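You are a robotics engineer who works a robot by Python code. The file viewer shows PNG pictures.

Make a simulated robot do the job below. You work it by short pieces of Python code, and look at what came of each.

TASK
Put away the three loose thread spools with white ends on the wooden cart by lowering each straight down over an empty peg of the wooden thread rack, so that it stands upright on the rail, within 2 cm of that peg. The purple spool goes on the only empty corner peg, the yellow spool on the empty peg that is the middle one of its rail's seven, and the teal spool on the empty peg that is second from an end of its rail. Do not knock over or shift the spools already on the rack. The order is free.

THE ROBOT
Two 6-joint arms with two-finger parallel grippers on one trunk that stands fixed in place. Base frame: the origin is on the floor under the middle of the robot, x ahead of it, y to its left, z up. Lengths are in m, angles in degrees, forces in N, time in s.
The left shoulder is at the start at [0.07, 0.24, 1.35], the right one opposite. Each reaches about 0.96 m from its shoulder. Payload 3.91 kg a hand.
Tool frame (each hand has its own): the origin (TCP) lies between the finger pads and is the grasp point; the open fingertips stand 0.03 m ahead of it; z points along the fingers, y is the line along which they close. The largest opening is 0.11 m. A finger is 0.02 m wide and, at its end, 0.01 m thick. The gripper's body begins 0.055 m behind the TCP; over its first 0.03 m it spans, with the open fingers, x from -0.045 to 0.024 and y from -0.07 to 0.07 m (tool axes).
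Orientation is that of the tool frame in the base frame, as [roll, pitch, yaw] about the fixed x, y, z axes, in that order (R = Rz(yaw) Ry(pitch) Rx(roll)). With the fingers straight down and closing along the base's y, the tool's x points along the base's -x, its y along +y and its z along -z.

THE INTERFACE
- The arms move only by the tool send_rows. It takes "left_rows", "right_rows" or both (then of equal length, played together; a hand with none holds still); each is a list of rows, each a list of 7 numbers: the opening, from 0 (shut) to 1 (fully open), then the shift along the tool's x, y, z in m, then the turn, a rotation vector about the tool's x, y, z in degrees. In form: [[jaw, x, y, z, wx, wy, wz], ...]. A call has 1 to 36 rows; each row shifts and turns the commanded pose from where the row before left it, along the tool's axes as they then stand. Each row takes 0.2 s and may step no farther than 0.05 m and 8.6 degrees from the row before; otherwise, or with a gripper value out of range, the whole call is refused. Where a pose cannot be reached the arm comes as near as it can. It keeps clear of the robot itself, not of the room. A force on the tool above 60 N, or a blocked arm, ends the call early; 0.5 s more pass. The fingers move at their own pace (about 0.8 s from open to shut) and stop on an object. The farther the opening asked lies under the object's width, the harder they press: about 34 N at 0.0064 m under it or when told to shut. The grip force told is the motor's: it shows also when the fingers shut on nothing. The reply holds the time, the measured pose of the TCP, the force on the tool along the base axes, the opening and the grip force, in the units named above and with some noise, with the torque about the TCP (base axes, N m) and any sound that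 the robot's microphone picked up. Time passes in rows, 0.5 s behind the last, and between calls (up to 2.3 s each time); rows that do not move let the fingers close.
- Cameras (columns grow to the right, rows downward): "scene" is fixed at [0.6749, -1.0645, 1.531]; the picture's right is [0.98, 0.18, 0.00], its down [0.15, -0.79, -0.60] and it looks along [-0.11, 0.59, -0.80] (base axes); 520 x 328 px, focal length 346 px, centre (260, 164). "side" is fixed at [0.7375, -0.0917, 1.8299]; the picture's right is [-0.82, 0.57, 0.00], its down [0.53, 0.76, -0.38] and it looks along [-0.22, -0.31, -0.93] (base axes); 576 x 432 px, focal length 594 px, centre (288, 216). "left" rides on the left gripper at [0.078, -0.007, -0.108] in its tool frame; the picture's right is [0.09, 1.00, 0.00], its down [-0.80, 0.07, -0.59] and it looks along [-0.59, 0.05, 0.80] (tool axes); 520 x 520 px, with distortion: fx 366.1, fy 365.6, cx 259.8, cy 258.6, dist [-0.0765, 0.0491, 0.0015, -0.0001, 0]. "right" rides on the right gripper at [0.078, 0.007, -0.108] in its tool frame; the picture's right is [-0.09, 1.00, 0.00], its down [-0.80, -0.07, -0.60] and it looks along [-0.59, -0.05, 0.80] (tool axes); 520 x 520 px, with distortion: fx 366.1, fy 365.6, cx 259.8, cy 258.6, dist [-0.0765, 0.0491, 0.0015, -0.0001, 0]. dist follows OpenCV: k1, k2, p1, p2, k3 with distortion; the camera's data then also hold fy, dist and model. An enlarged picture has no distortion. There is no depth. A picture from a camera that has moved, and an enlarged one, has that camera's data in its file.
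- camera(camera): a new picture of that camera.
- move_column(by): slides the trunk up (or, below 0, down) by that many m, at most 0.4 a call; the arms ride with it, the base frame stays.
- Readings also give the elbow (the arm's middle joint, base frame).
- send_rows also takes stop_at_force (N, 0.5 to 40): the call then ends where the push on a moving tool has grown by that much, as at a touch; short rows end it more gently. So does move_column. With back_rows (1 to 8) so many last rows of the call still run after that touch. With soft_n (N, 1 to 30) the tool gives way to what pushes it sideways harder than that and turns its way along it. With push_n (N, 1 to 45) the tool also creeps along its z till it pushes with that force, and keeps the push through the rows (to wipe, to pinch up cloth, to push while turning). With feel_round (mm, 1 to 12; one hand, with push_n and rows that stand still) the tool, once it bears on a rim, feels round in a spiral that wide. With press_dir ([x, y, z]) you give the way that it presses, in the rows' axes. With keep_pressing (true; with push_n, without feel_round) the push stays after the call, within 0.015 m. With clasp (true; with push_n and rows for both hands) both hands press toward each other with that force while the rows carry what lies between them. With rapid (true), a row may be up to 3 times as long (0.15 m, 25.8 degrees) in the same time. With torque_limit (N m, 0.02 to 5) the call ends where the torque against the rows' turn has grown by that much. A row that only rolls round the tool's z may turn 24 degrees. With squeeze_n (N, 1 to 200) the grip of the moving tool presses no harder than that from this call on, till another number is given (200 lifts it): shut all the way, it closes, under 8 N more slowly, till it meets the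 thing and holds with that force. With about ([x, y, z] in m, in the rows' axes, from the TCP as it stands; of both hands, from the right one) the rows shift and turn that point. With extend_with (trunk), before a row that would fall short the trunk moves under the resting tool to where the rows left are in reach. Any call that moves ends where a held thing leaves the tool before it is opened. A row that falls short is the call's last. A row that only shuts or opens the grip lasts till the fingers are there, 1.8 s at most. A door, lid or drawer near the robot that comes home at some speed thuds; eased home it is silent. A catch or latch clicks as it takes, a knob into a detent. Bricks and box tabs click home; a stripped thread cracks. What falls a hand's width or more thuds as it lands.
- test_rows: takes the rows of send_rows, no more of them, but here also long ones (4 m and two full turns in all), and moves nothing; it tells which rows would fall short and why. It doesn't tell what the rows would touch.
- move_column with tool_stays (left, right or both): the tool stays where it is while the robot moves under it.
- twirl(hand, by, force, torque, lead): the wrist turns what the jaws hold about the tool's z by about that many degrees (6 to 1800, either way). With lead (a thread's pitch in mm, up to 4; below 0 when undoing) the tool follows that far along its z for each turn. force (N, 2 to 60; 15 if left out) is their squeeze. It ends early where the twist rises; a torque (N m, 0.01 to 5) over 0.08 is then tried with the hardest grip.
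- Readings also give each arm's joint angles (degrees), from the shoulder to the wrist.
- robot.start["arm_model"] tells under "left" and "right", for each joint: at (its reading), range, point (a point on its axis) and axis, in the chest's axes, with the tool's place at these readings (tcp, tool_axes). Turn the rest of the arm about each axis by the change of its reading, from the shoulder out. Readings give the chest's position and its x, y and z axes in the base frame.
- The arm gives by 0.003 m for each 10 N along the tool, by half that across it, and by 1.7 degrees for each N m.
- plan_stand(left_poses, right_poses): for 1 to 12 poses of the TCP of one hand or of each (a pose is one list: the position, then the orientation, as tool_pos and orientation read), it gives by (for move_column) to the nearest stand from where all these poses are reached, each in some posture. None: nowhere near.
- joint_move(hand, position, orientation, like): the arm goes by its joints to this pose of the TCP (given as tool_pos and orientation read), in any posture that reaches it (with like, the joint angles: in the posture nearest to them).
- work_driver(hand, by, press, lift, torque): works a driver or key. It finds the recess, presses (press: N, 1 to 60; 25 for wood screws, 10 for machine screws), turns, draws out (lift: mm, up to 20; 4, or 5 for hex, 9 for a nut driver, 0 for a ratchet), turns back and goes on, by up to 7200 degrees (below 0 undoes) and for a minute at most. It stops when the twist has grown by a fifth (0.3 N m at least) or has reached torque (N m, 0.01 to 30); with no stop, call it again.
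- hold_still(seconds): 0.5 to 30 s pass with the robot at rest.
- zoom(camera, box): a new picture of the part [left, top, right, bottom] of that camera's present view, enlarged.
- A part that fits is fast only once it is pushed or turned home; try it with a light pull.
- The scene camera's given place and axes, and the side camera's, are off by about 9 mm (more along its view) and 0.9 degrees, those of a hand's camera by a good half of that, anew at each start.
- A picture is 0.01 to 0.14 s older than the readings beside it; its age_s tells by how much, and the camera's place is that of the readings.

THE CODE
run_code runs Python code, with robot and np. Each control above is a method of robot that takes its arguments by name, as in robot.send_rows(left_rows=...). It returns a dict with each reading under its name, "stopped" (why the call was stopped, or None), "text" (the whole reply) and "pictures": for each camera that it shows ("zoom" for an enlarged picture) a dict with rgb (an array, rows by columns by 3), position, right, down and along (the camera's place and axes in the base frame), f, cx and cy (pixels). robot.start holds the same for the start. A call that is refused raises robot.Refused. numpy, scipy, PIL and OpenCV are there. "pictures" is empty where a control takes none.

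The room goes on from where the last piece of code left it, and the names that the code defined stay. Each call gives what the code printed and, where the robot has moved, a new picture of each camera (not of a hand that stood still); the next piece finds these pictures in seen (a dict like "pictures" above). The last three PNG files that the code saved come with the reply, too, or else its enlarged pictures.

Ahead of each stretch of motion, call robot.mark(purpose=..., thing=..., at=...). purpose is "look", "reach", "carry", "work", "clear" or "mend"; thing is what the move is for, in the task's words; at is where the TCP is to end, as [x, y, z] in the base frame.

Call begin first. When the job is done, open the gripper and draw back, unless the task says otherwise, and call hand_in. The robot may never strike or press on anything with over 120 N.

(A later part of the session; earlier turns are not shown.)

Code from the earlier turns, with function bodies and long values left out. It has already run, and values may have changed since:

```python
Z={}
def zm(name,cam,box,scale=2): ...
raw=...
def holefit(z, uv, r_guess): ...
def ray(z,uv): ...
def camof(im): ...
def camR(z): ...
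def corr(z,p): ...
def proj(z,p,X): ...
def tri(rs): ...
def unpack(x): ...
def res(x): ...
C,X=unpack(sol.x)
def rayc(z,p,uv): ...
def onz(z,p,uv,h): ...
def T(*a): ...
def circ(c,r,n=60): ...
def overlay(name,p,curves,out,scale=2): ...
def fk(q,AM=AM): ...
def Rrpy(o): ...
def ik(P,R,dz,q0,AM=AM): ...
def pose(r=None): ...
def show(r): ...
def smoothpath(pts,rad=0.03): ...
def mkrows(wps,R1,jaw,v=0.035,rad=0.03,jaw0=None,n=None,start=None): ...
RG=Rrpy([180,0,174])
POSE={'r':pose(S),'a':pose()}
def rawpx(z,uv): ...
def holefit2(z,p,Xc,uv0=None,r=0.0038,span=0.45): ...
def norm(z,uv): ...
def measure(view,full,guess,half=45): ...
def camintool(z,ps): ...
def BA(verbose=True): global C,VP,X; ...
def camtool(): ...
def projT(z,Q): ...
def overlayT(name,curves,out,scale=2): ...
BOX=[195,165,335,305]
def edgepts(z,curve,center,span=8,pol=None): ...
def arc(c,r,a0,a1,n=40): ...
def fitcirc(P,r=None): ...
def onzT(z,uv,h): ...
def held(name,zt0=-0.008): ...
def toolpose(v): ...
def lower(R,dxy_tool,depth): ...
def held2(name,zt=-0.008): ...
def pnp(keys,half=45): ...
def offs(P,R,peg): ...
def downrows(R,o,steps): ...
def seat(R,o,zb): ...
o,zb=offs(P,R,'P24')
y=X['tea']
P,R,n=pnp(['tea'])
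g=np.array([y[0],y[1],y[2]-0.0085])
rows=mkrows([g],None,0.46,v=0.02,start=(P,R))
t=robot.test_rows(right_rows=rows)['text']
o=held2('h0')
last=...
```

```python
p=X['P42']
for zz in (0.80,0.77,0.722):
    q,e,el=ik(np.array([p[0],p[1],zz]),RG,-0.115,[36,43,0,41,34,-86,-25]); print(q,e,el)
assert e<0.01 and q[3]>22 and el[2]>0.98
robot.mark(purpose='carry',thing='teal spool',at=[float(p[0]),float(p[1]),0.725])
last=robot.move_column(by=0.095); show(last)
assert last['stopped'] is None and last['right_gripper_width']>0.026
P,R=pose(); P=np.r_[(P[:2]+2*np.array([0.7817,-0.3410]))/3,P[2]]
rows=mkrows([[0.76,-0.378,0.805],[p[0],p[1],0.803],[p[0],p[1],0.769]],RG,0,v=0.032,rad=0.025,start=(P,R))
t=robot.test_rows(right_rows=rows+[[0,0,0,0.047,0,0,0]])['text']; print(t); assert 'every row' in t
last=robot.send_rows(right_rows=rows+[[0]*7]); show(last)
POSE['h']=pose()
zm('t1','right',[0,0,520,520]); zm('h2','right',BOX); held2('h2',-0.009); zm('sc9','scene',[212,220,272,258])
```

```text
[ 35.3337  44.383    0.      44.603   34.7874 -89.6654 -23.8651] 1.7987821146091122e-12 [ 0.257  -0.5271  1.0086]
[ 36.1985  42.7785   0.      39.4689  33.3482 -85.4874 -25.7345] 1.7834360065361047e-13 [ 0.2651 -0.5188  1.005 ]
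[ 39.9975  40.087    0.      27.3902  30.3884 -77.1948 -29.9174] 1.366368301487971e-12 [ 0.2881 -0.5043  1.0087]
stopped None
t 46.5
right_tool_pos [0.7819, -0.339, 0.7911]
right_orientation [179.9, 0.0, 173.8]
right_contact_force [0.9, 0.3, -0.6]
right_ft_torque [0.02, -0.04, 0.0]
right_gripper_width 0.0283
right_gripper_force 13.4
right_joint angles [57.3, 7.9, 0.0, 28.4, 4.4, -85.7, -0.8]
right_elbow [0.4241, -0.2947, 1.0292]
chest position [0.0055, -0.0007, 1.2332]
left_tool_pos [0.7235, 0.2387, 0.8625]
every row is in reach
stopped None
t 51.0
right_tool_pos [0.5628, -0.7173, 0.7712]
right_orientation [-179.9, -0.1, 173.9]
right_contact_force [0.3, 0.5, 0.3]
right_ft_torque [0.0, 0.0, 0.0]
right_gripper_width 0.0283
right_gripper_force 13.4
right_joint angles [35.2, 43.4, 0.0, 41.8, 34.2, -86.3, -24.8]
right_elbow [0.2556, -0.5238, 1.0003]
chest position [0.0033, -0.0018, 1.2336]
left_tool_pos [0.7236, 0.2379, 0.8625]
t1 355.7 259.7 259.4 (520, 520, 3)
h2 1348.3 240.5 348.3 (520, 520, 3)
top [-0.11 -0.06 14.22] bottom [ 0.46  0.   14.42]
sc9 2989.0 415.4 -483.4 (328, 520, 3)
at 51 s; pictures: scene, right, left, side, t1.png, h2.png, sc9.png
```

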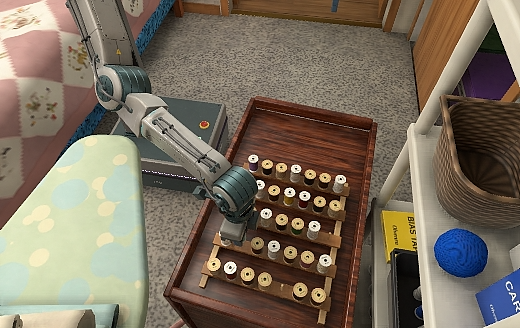

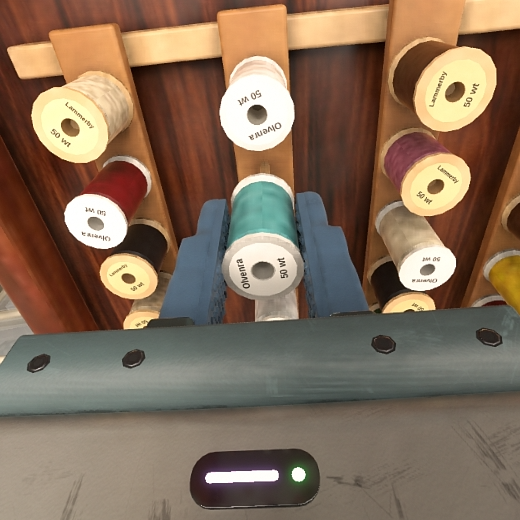

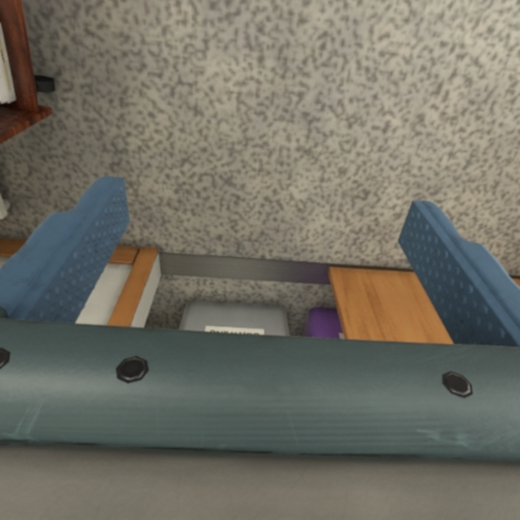

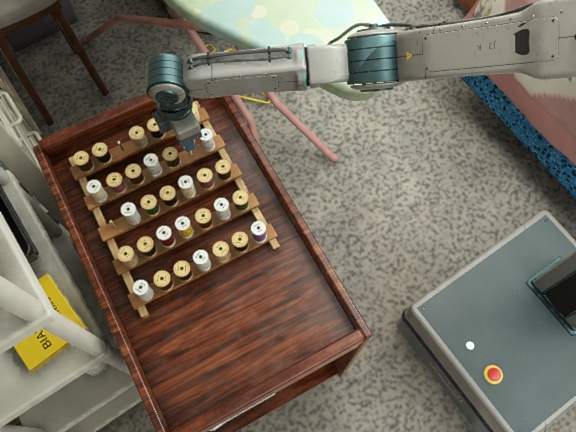

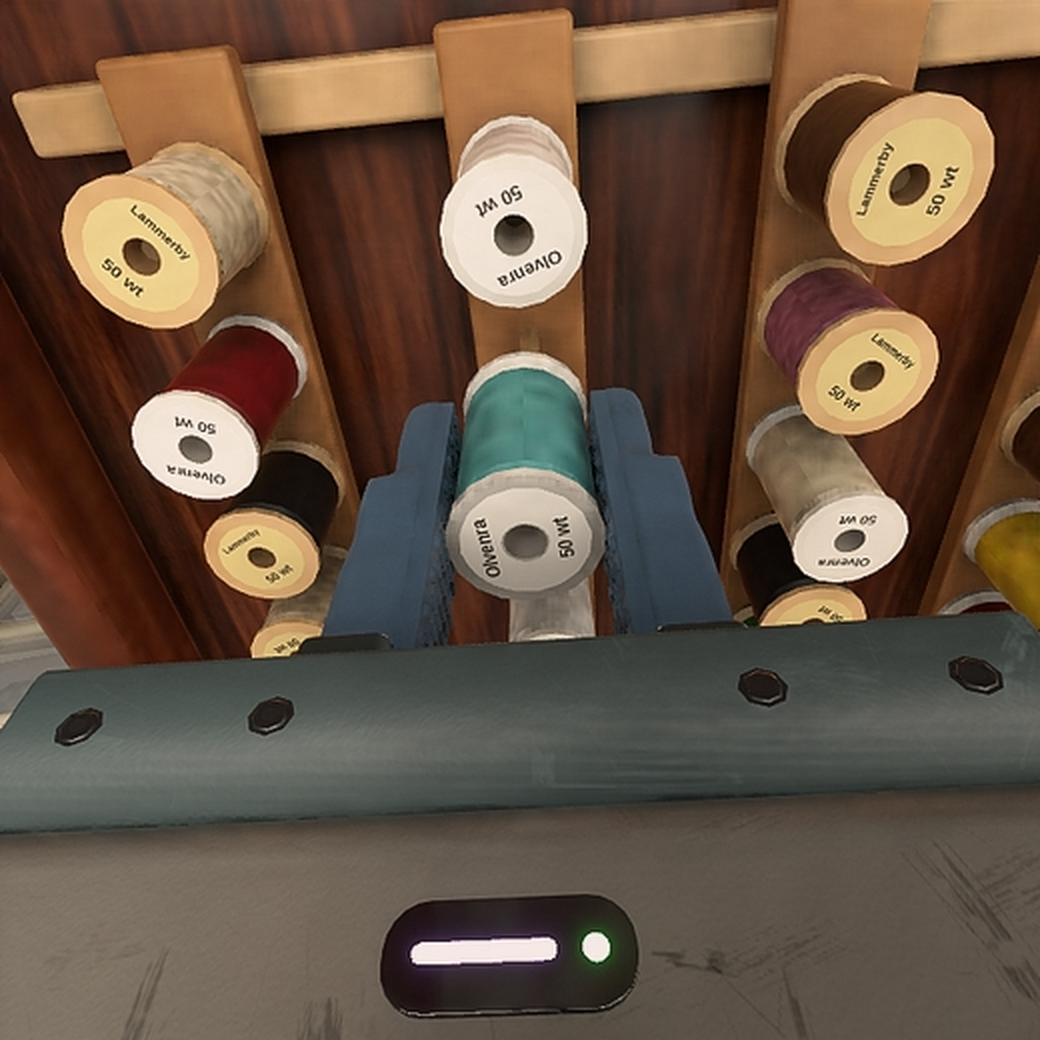

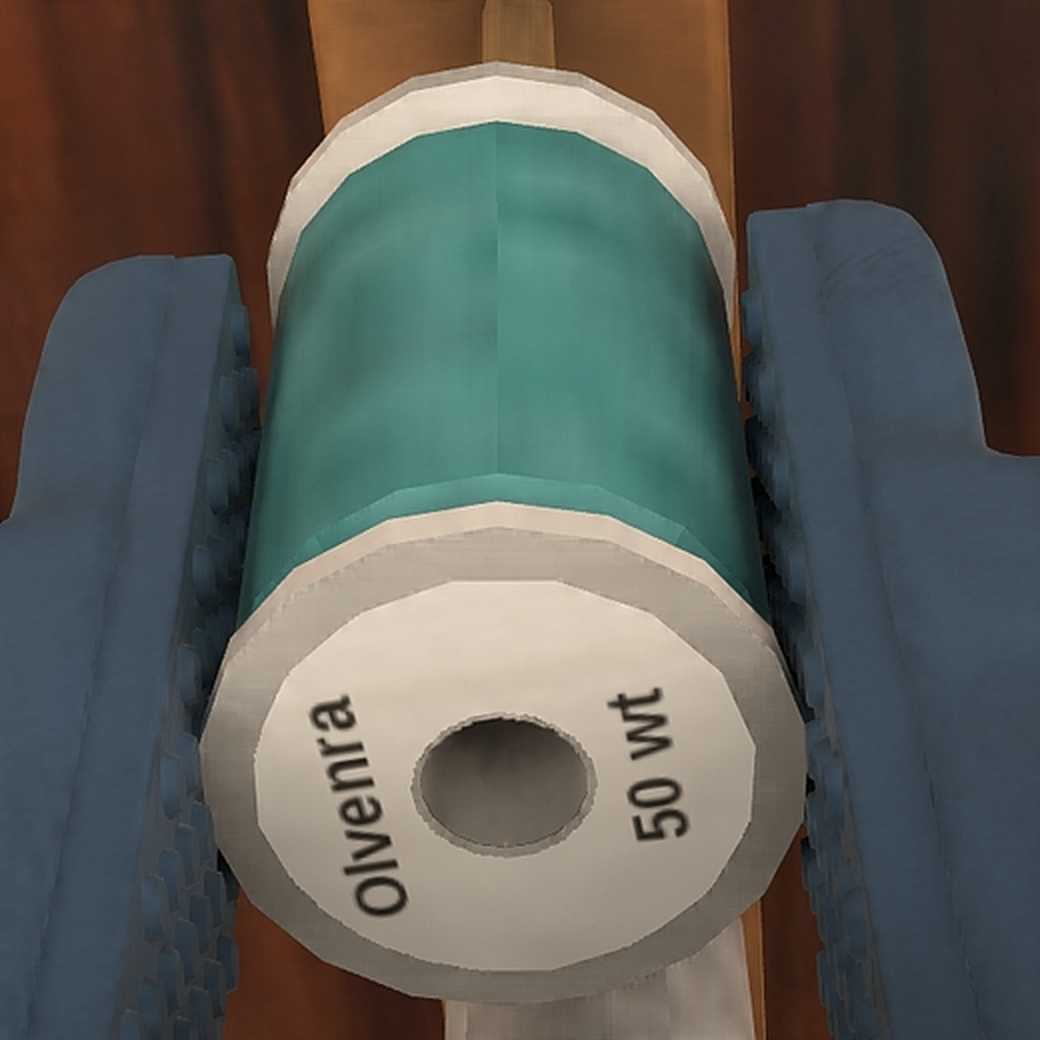

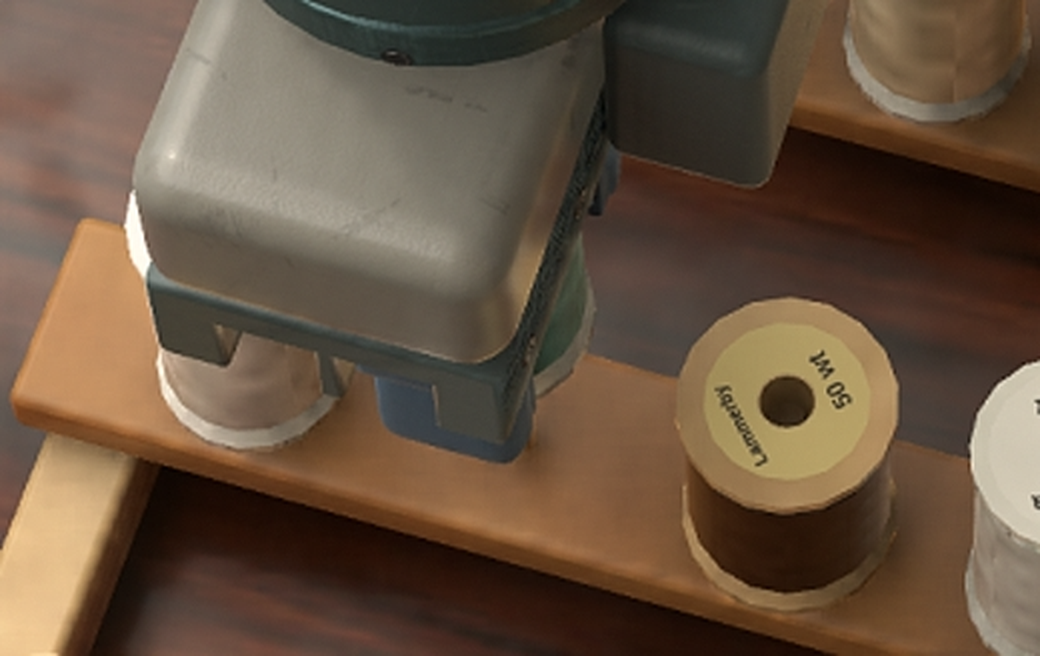

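```python
measure('h','t1',dict(R41=(514,235),R31=(909,184),R32=(867,375),R33=(849,539),R51=(141,256),R52=(196,448),R53=(263,556)))
BA(); P,R=toolpose('h')
SB=np.array([0.0003,0,0.041])
o,zb=offs(P,R,'P42'); assert np.linalg.norm(o)<0.004
d=zb-X['P42'][2]-0.0035
last=robot.send_rows(right_rows=downrows(R,o*0.85,[d*.4,d*.4,d*.2]),stop_at_force=3); print(last['stopped'])
KT=['R41','R31','R32','R33','R51','R52','R53']
P,R,n=pnp(KT); o,zb=offs(P,R,'P42')
if last['stopped'] is None and n>=4 and np.linalg.norm(o)<0.001:
    last=seat(R,o*0.6,zb); show(last)
    P,R,n=pnp(['R41','R32','R52']); o,zb=offs(P,R,'P42')
zm('t2','right',[0,0,520,520]); zm('h3','right',BOX); zm('sd9','side',[140,110,236,182])
```

```text
R41 [-0.3  0.5] 1.034 0.006 True
R31 [0.4 0.8] 1.034 0.005 True
R32 [0.3 1. ] 1.033 0.008 True
R33 [0.7 1.7] 1.03 0.009 True
R51 [0.8 1. ] 1.037 0.006 True
R52 [-0.5  1.5] 1.03 0.008 True
R53 [-1.2  1.6] 1.029 0.012 True
rms 0.4029656475458231 finger [0.0187 0.0299]
scene [0.0026 0.0012 0.0036] [-0.5414 -0.0269  0.3552] [0.0012 0.0012 0.0013] [0.0565 0.0656 0.0632]
side [-0.0045  0.0001  0.0031] [-0.0115  0.0203 -0.1046] [0.0015 0.0014 0.0015] [0.0641 0.0744 0.064 ]
right [-0.0013 -0.0008 -0.002 ] [-0.2229 -0.1233  0.1507] [0.0002 0.0006 0.0008] [0.0711 0.0689 0.0619]
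r [-0.0006 -0.0005  0.0011] [ 0.0985 -0.0031  0.0814]
a [ 0.0006 -0.0004 -0.0006] [-0.0203  0.0077 -0.0164]
b [ 0.0002 -0.0005 -0.0002] [0.0528 0.0088 0.0698]
c [-0.0002 -0.0003 -0.0002] [ 0.038  -0.0381  0.016 ]
d [-0.0005  0.0007 -0.0003] [-0.0744 -0.0631 -0.0399]
e [0.0004 0.0009 0.0002] [-0.1181  0.0464  0.0078]
f [0.0002 0.0004 0.0003] [-0.075   0.0198  0.0197]
h [-0.0001 -0.0005 -0.0002] [ 0.0804  0.005  -0.0364]
pur [ 0.6016 -0.3307  0.7066] [0.0004 0.0003 0.0011]
yel [ 0.6915 -0.331   0.7064] [0.0004 0.0003 0.0011]
tea [ 0.7814 -0.3412  0.7065] [0.0005 0.0004 0.0011]
P11 [ 0.5478 -0.4732  0.7184] [0.0003 0.0003 0.0011]
P24 [ 0.6642 -0.5662  0.7187] [0.0004 0.0003 0.0011]
P42 [ 0.5638 -0.7163  0.7187] [0.0004 0.0004 0.0011]
R14 [ 0.6729 -0.4868  0.7344] [0.0004 0.0003 0.001 ]
pitch 0.04199395904263443
bottom z 0.7297 offset mm [-1.0745  1.4322 -0.0059]
None
pnp n 7 rms 0.22 [ 0.5641 -0.7163  0.7631] [-179.8674   -0.038   173.8869]
bottom z 0.7221 offset mm [-0.0377  0.058  -0.0002]
stopped stopped in row 15 (right hand): the force on the tool changed by as much as was asked; the commanded pose now lies on the row's line, as far along as the tool got
t 55.5
right_tool_pos [0.5654, -0.7148, 0.7252]
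right_orientation [-179.9, 0.0, 173.9]
right_contact_force [0.5, 1.0, 0.1]
right_ft_torque [0.01, -0.02, 0.01]
right_gripper_width 0.0283
right_gripper_force 12.9
right_joint angles [38.3, 40.7, 0.0, 31.5, 31.3, -79.1, -28.3]
right_elbow [0.2781, -0.5106, 1.0031]
chest position [0.0033, -0.0015, 1.2336]
left_tool_pos [0.7236, 0.2379, 0.8624]
pnp n 3 rms 0.44 [ 0.5647 -0.7158  0.7254] [-179.8433    0.0199  173.8785]
bottom z 0.6844 offset mm [ 0.5159 -0.4956  0.0012]
t2 355.7 259.7 259.4 (520, 520, 3)
h3 1348.3 240.5 348.3 (520, 520, 3)
sd9 3560.7 888.0 636.0 (432, 576, 3)
at 55 s; pictures: scene, right, side, t2.png, h3.png, sd9.png
```

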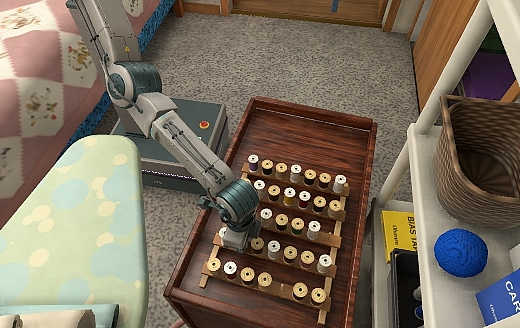

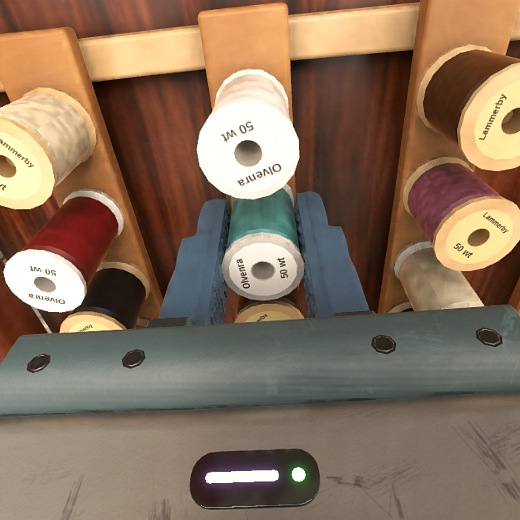

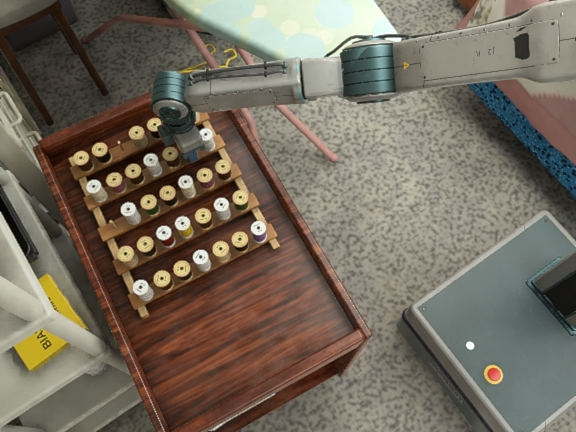

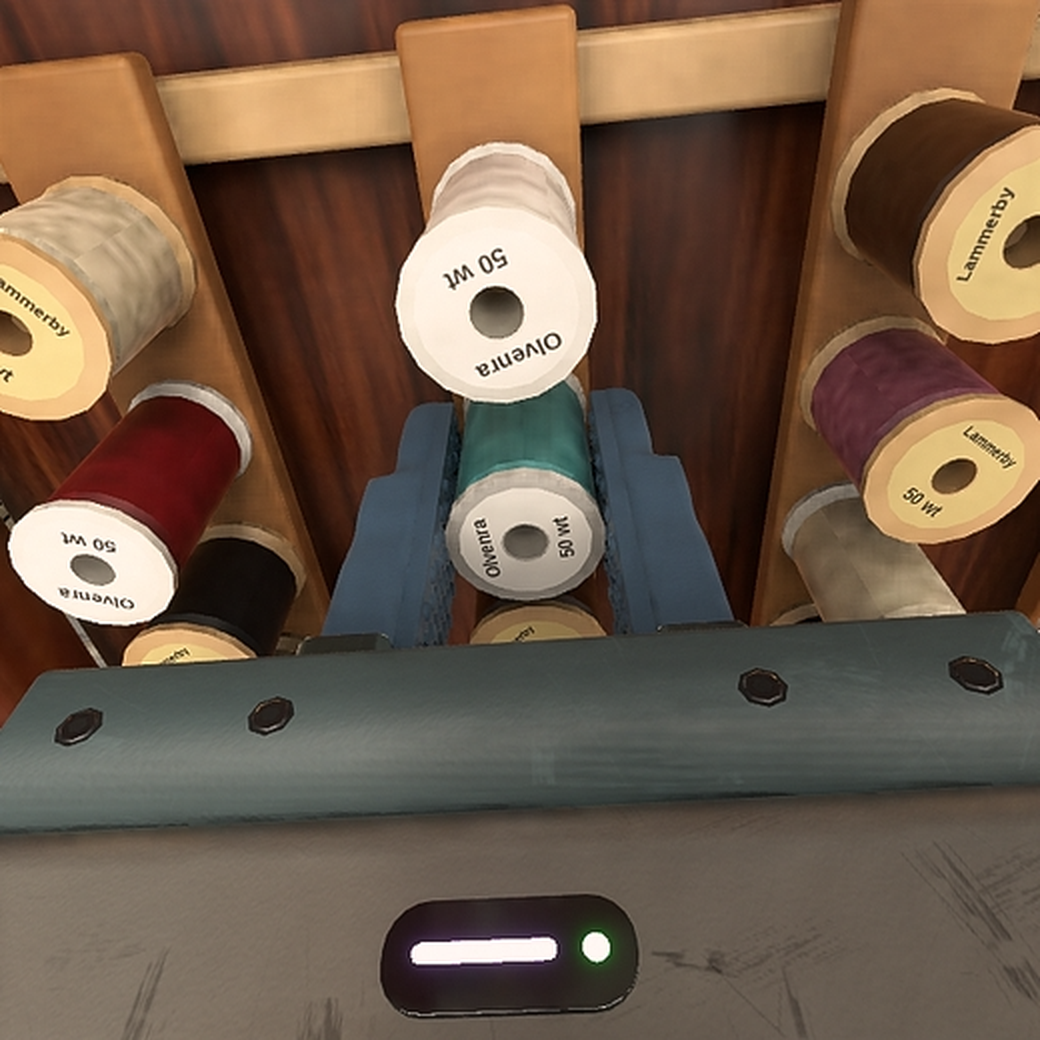

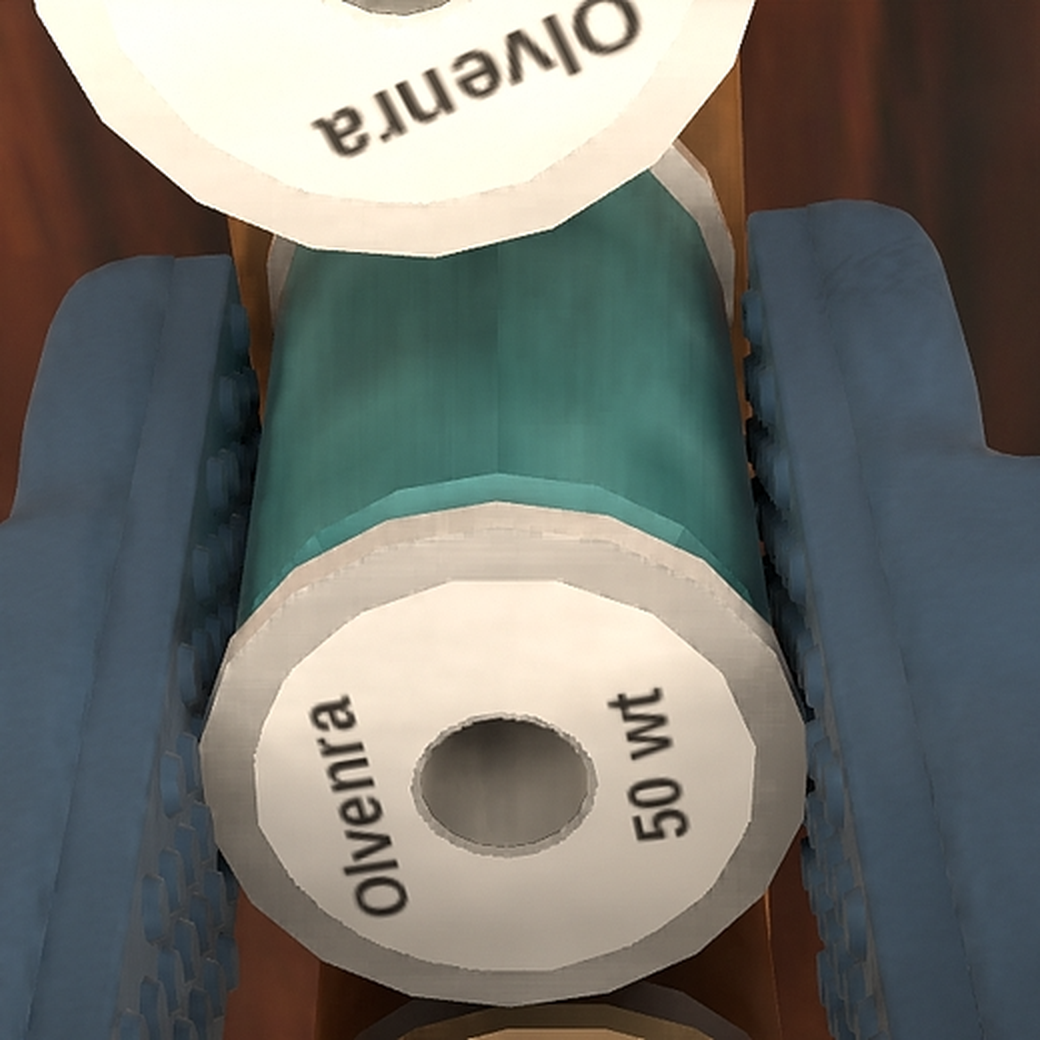

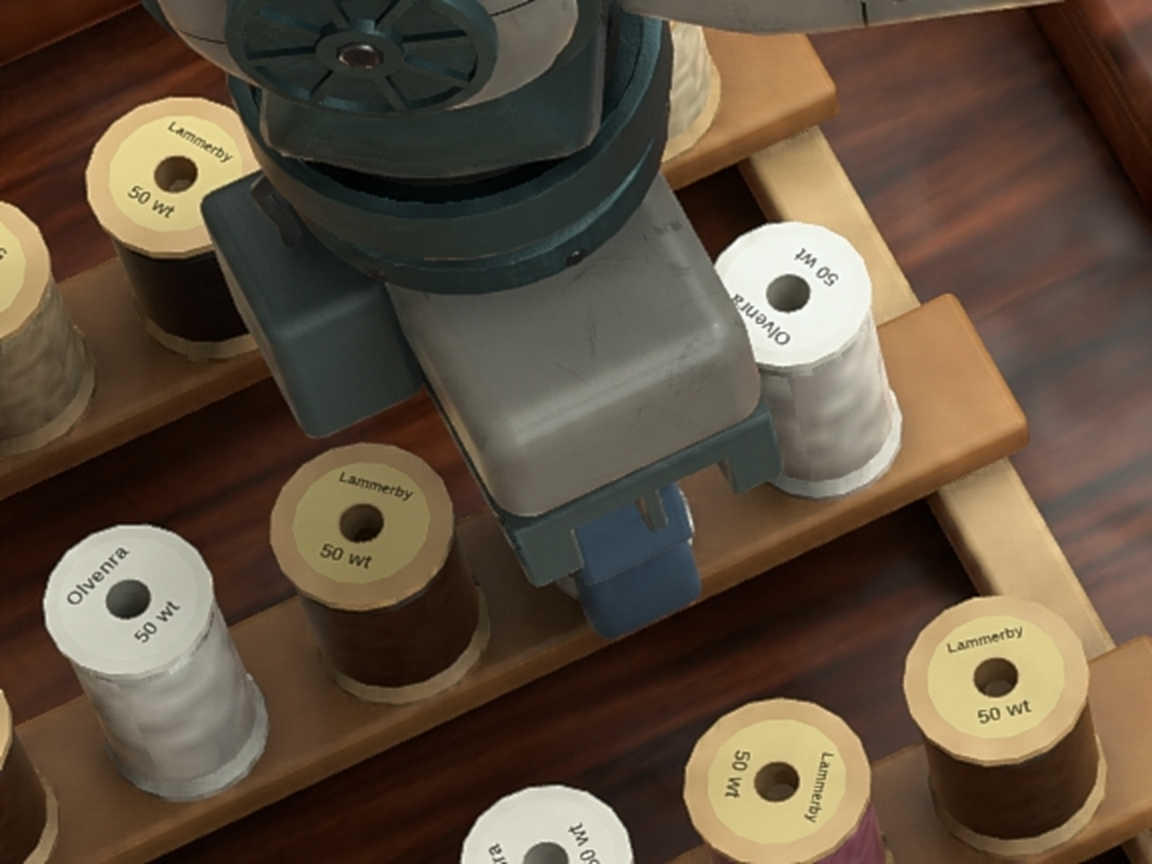

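```python
end=[float(P[0]),float(P[1]),0.905]
print(ik(np.array(end),RG,-0.115,last['right_joint angles']))
rows=mkrows([end],None,0.46,v=0.03,start=(P,R))
t=robot.test_rows(right_rows=rows)['text']; print(t); assert 'every row' in t
robot.mark(purpose='clear',thing='teal spool',at=end)
last=robot.send_rows(right_rows=[[0.46,0,0,0,0,0,0]]); assert last['right_gripper_width']>0.045
last=robot.send_rows(right_rows=rows); show(last)
zm('v1','side',[110,180,290,315]); zm('v2','side',[65,92,245,227]); zm('v3','scene',[190,145,370,315])
mx=0
for im,old in (('v1','sd2'),('v2','sd3')):
    for k in raw[old]:
        if k[0]=='R':
            c,sc,rms=holefit2(Z[im],C['side'],X[k]); d=np.linalg.norm(onz(Z[im],C['side'],c,X[k][2])-X[k]); mx=max(mx,d)
            if d>0.0004 or rms>0.06: print('check',k,d,rms)
print('largest shift of the old spools, mm',mx*1000)
for im,k in (('v1','P11'),('v1','P24'),('v2','P42')):
    top=np.r_[X[k][:2],X['R14'][2]]; c,sc,rms=holefit2(Z[im],C['side'],top,span=0.7)
    print(k,(onz(Z[im],C['side'],c,top[2])-top)*1000,rms)
```

```text
(array([  37.3866,   49.046 ,    0.    ,   55.6487,   37.8431, -102.1537,  -19.8195]), np.float64(5.262047270035311e-13), array([ 0.2502, -0.55  ,  1.0347]))
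every row is in reach
stopped None
t 59.2
right_tool_pos [0.5629, -0.7158, 0.9067]
right_orientation [-179.9, -0.1, 173.9]
right_contact_force [0.4, 1.1, 0.1]
right_ft_torque [-0.01, 0.0, -0.01]
right_gripper_width 0.0502
right_gripper_force 0.0
right_joint angles [36.4, 49.9, 0.0, 57.7, 39.1, -102.8, -18.7]
right_elbow [0.242, -0.5542, 1.0335]
chest position [0.0034, -0.0018, 1.2336]
left_tool_pos [0.7237, 0.238, 0.8624]
v1 1899.1 569.6 115.2 (432, 576, 3)
v2 1899.1 713.6 396.8 (432, 576, 3)
v3 668.1 221.4 36.7 (328, 520, 3)
largest shift of the old spools, mm 0.08110015926417448
P11 [-0.0838  0.2055  0.    ] 0.02192255794915853
P24 [ 1.3769 -0.8756  0.    ] 0.020569909302288067
P42 [0.2758 0.8435 0.    ] 0.02470912728193243
at 59 s; pictures: scene, right, side, v1.png, v2.png, v3.png
```

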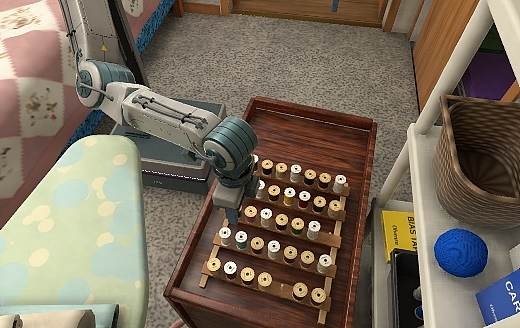

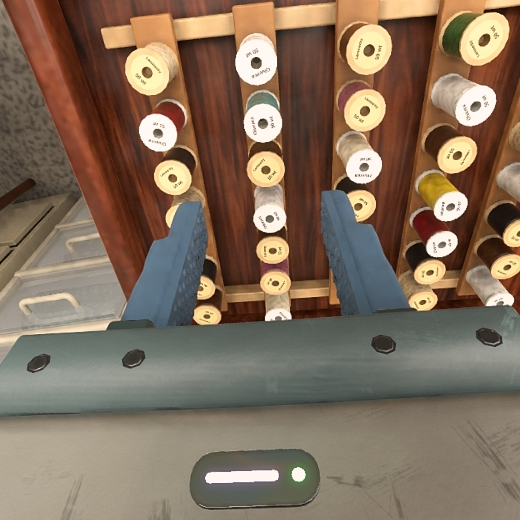

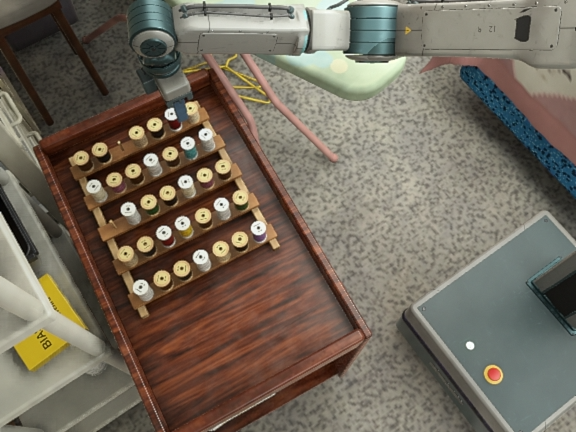

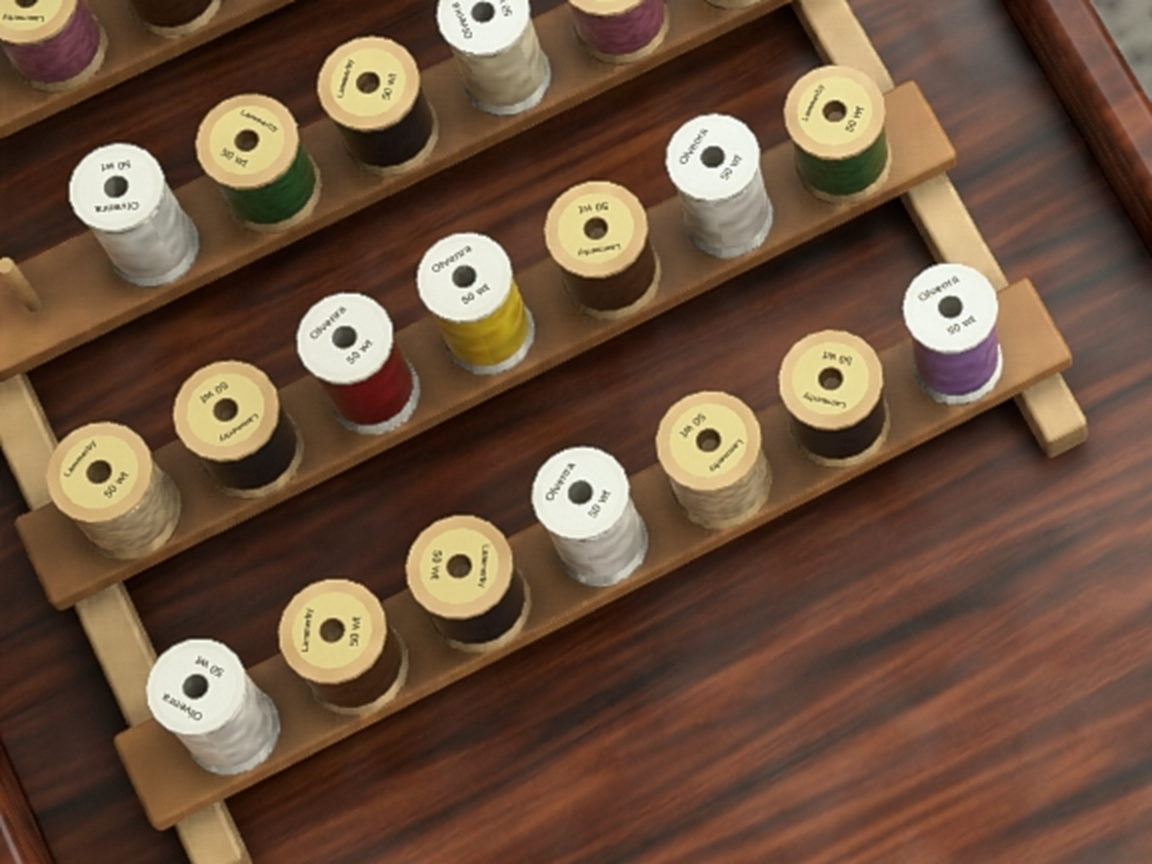

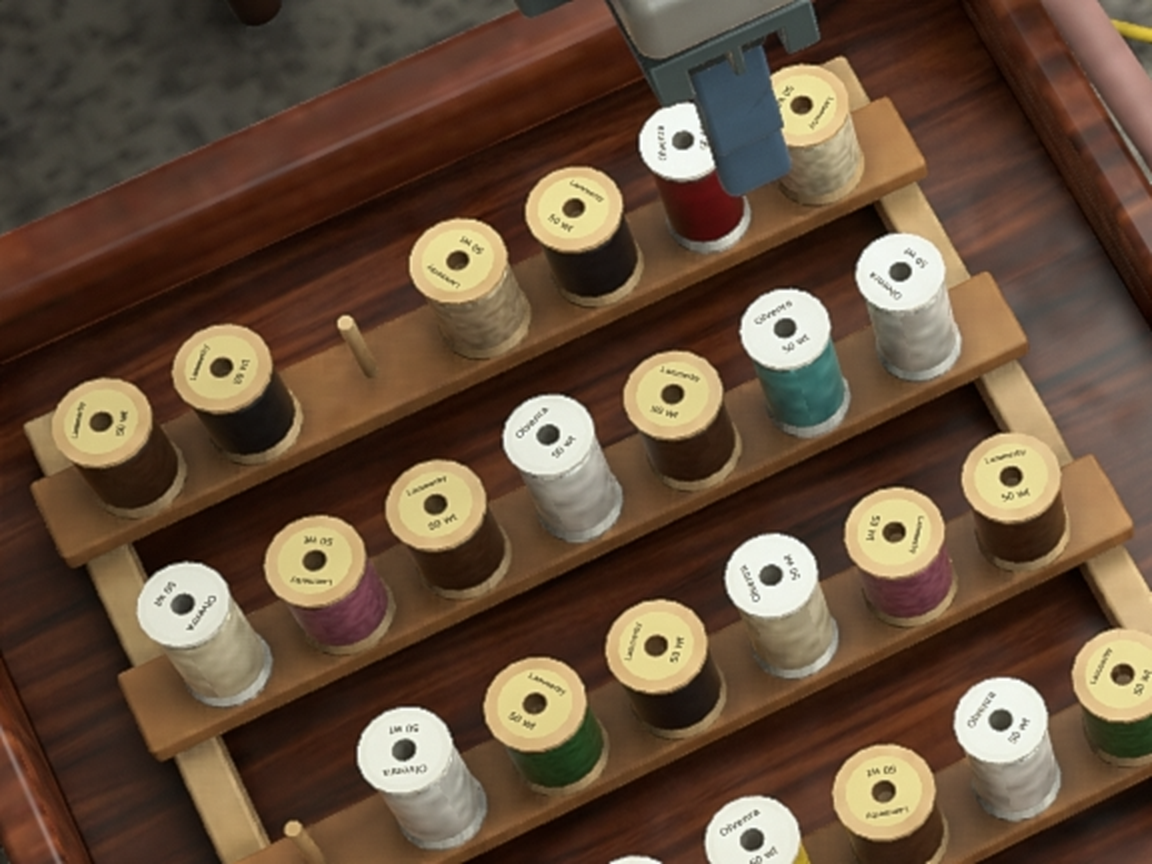

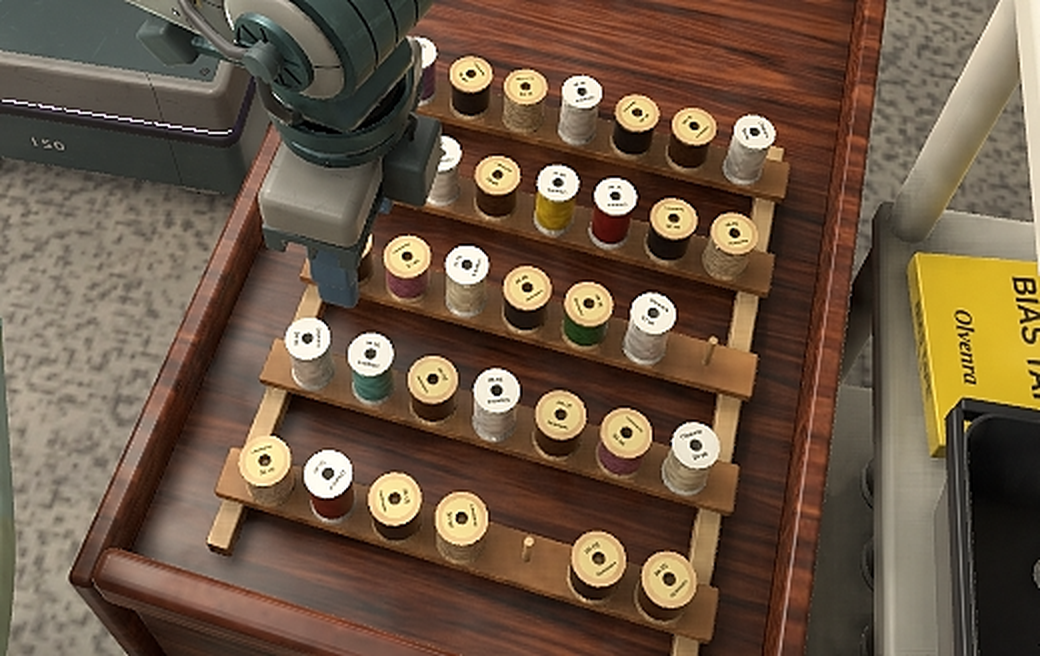

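Request:
hand_in()

```text
Handed in.
```

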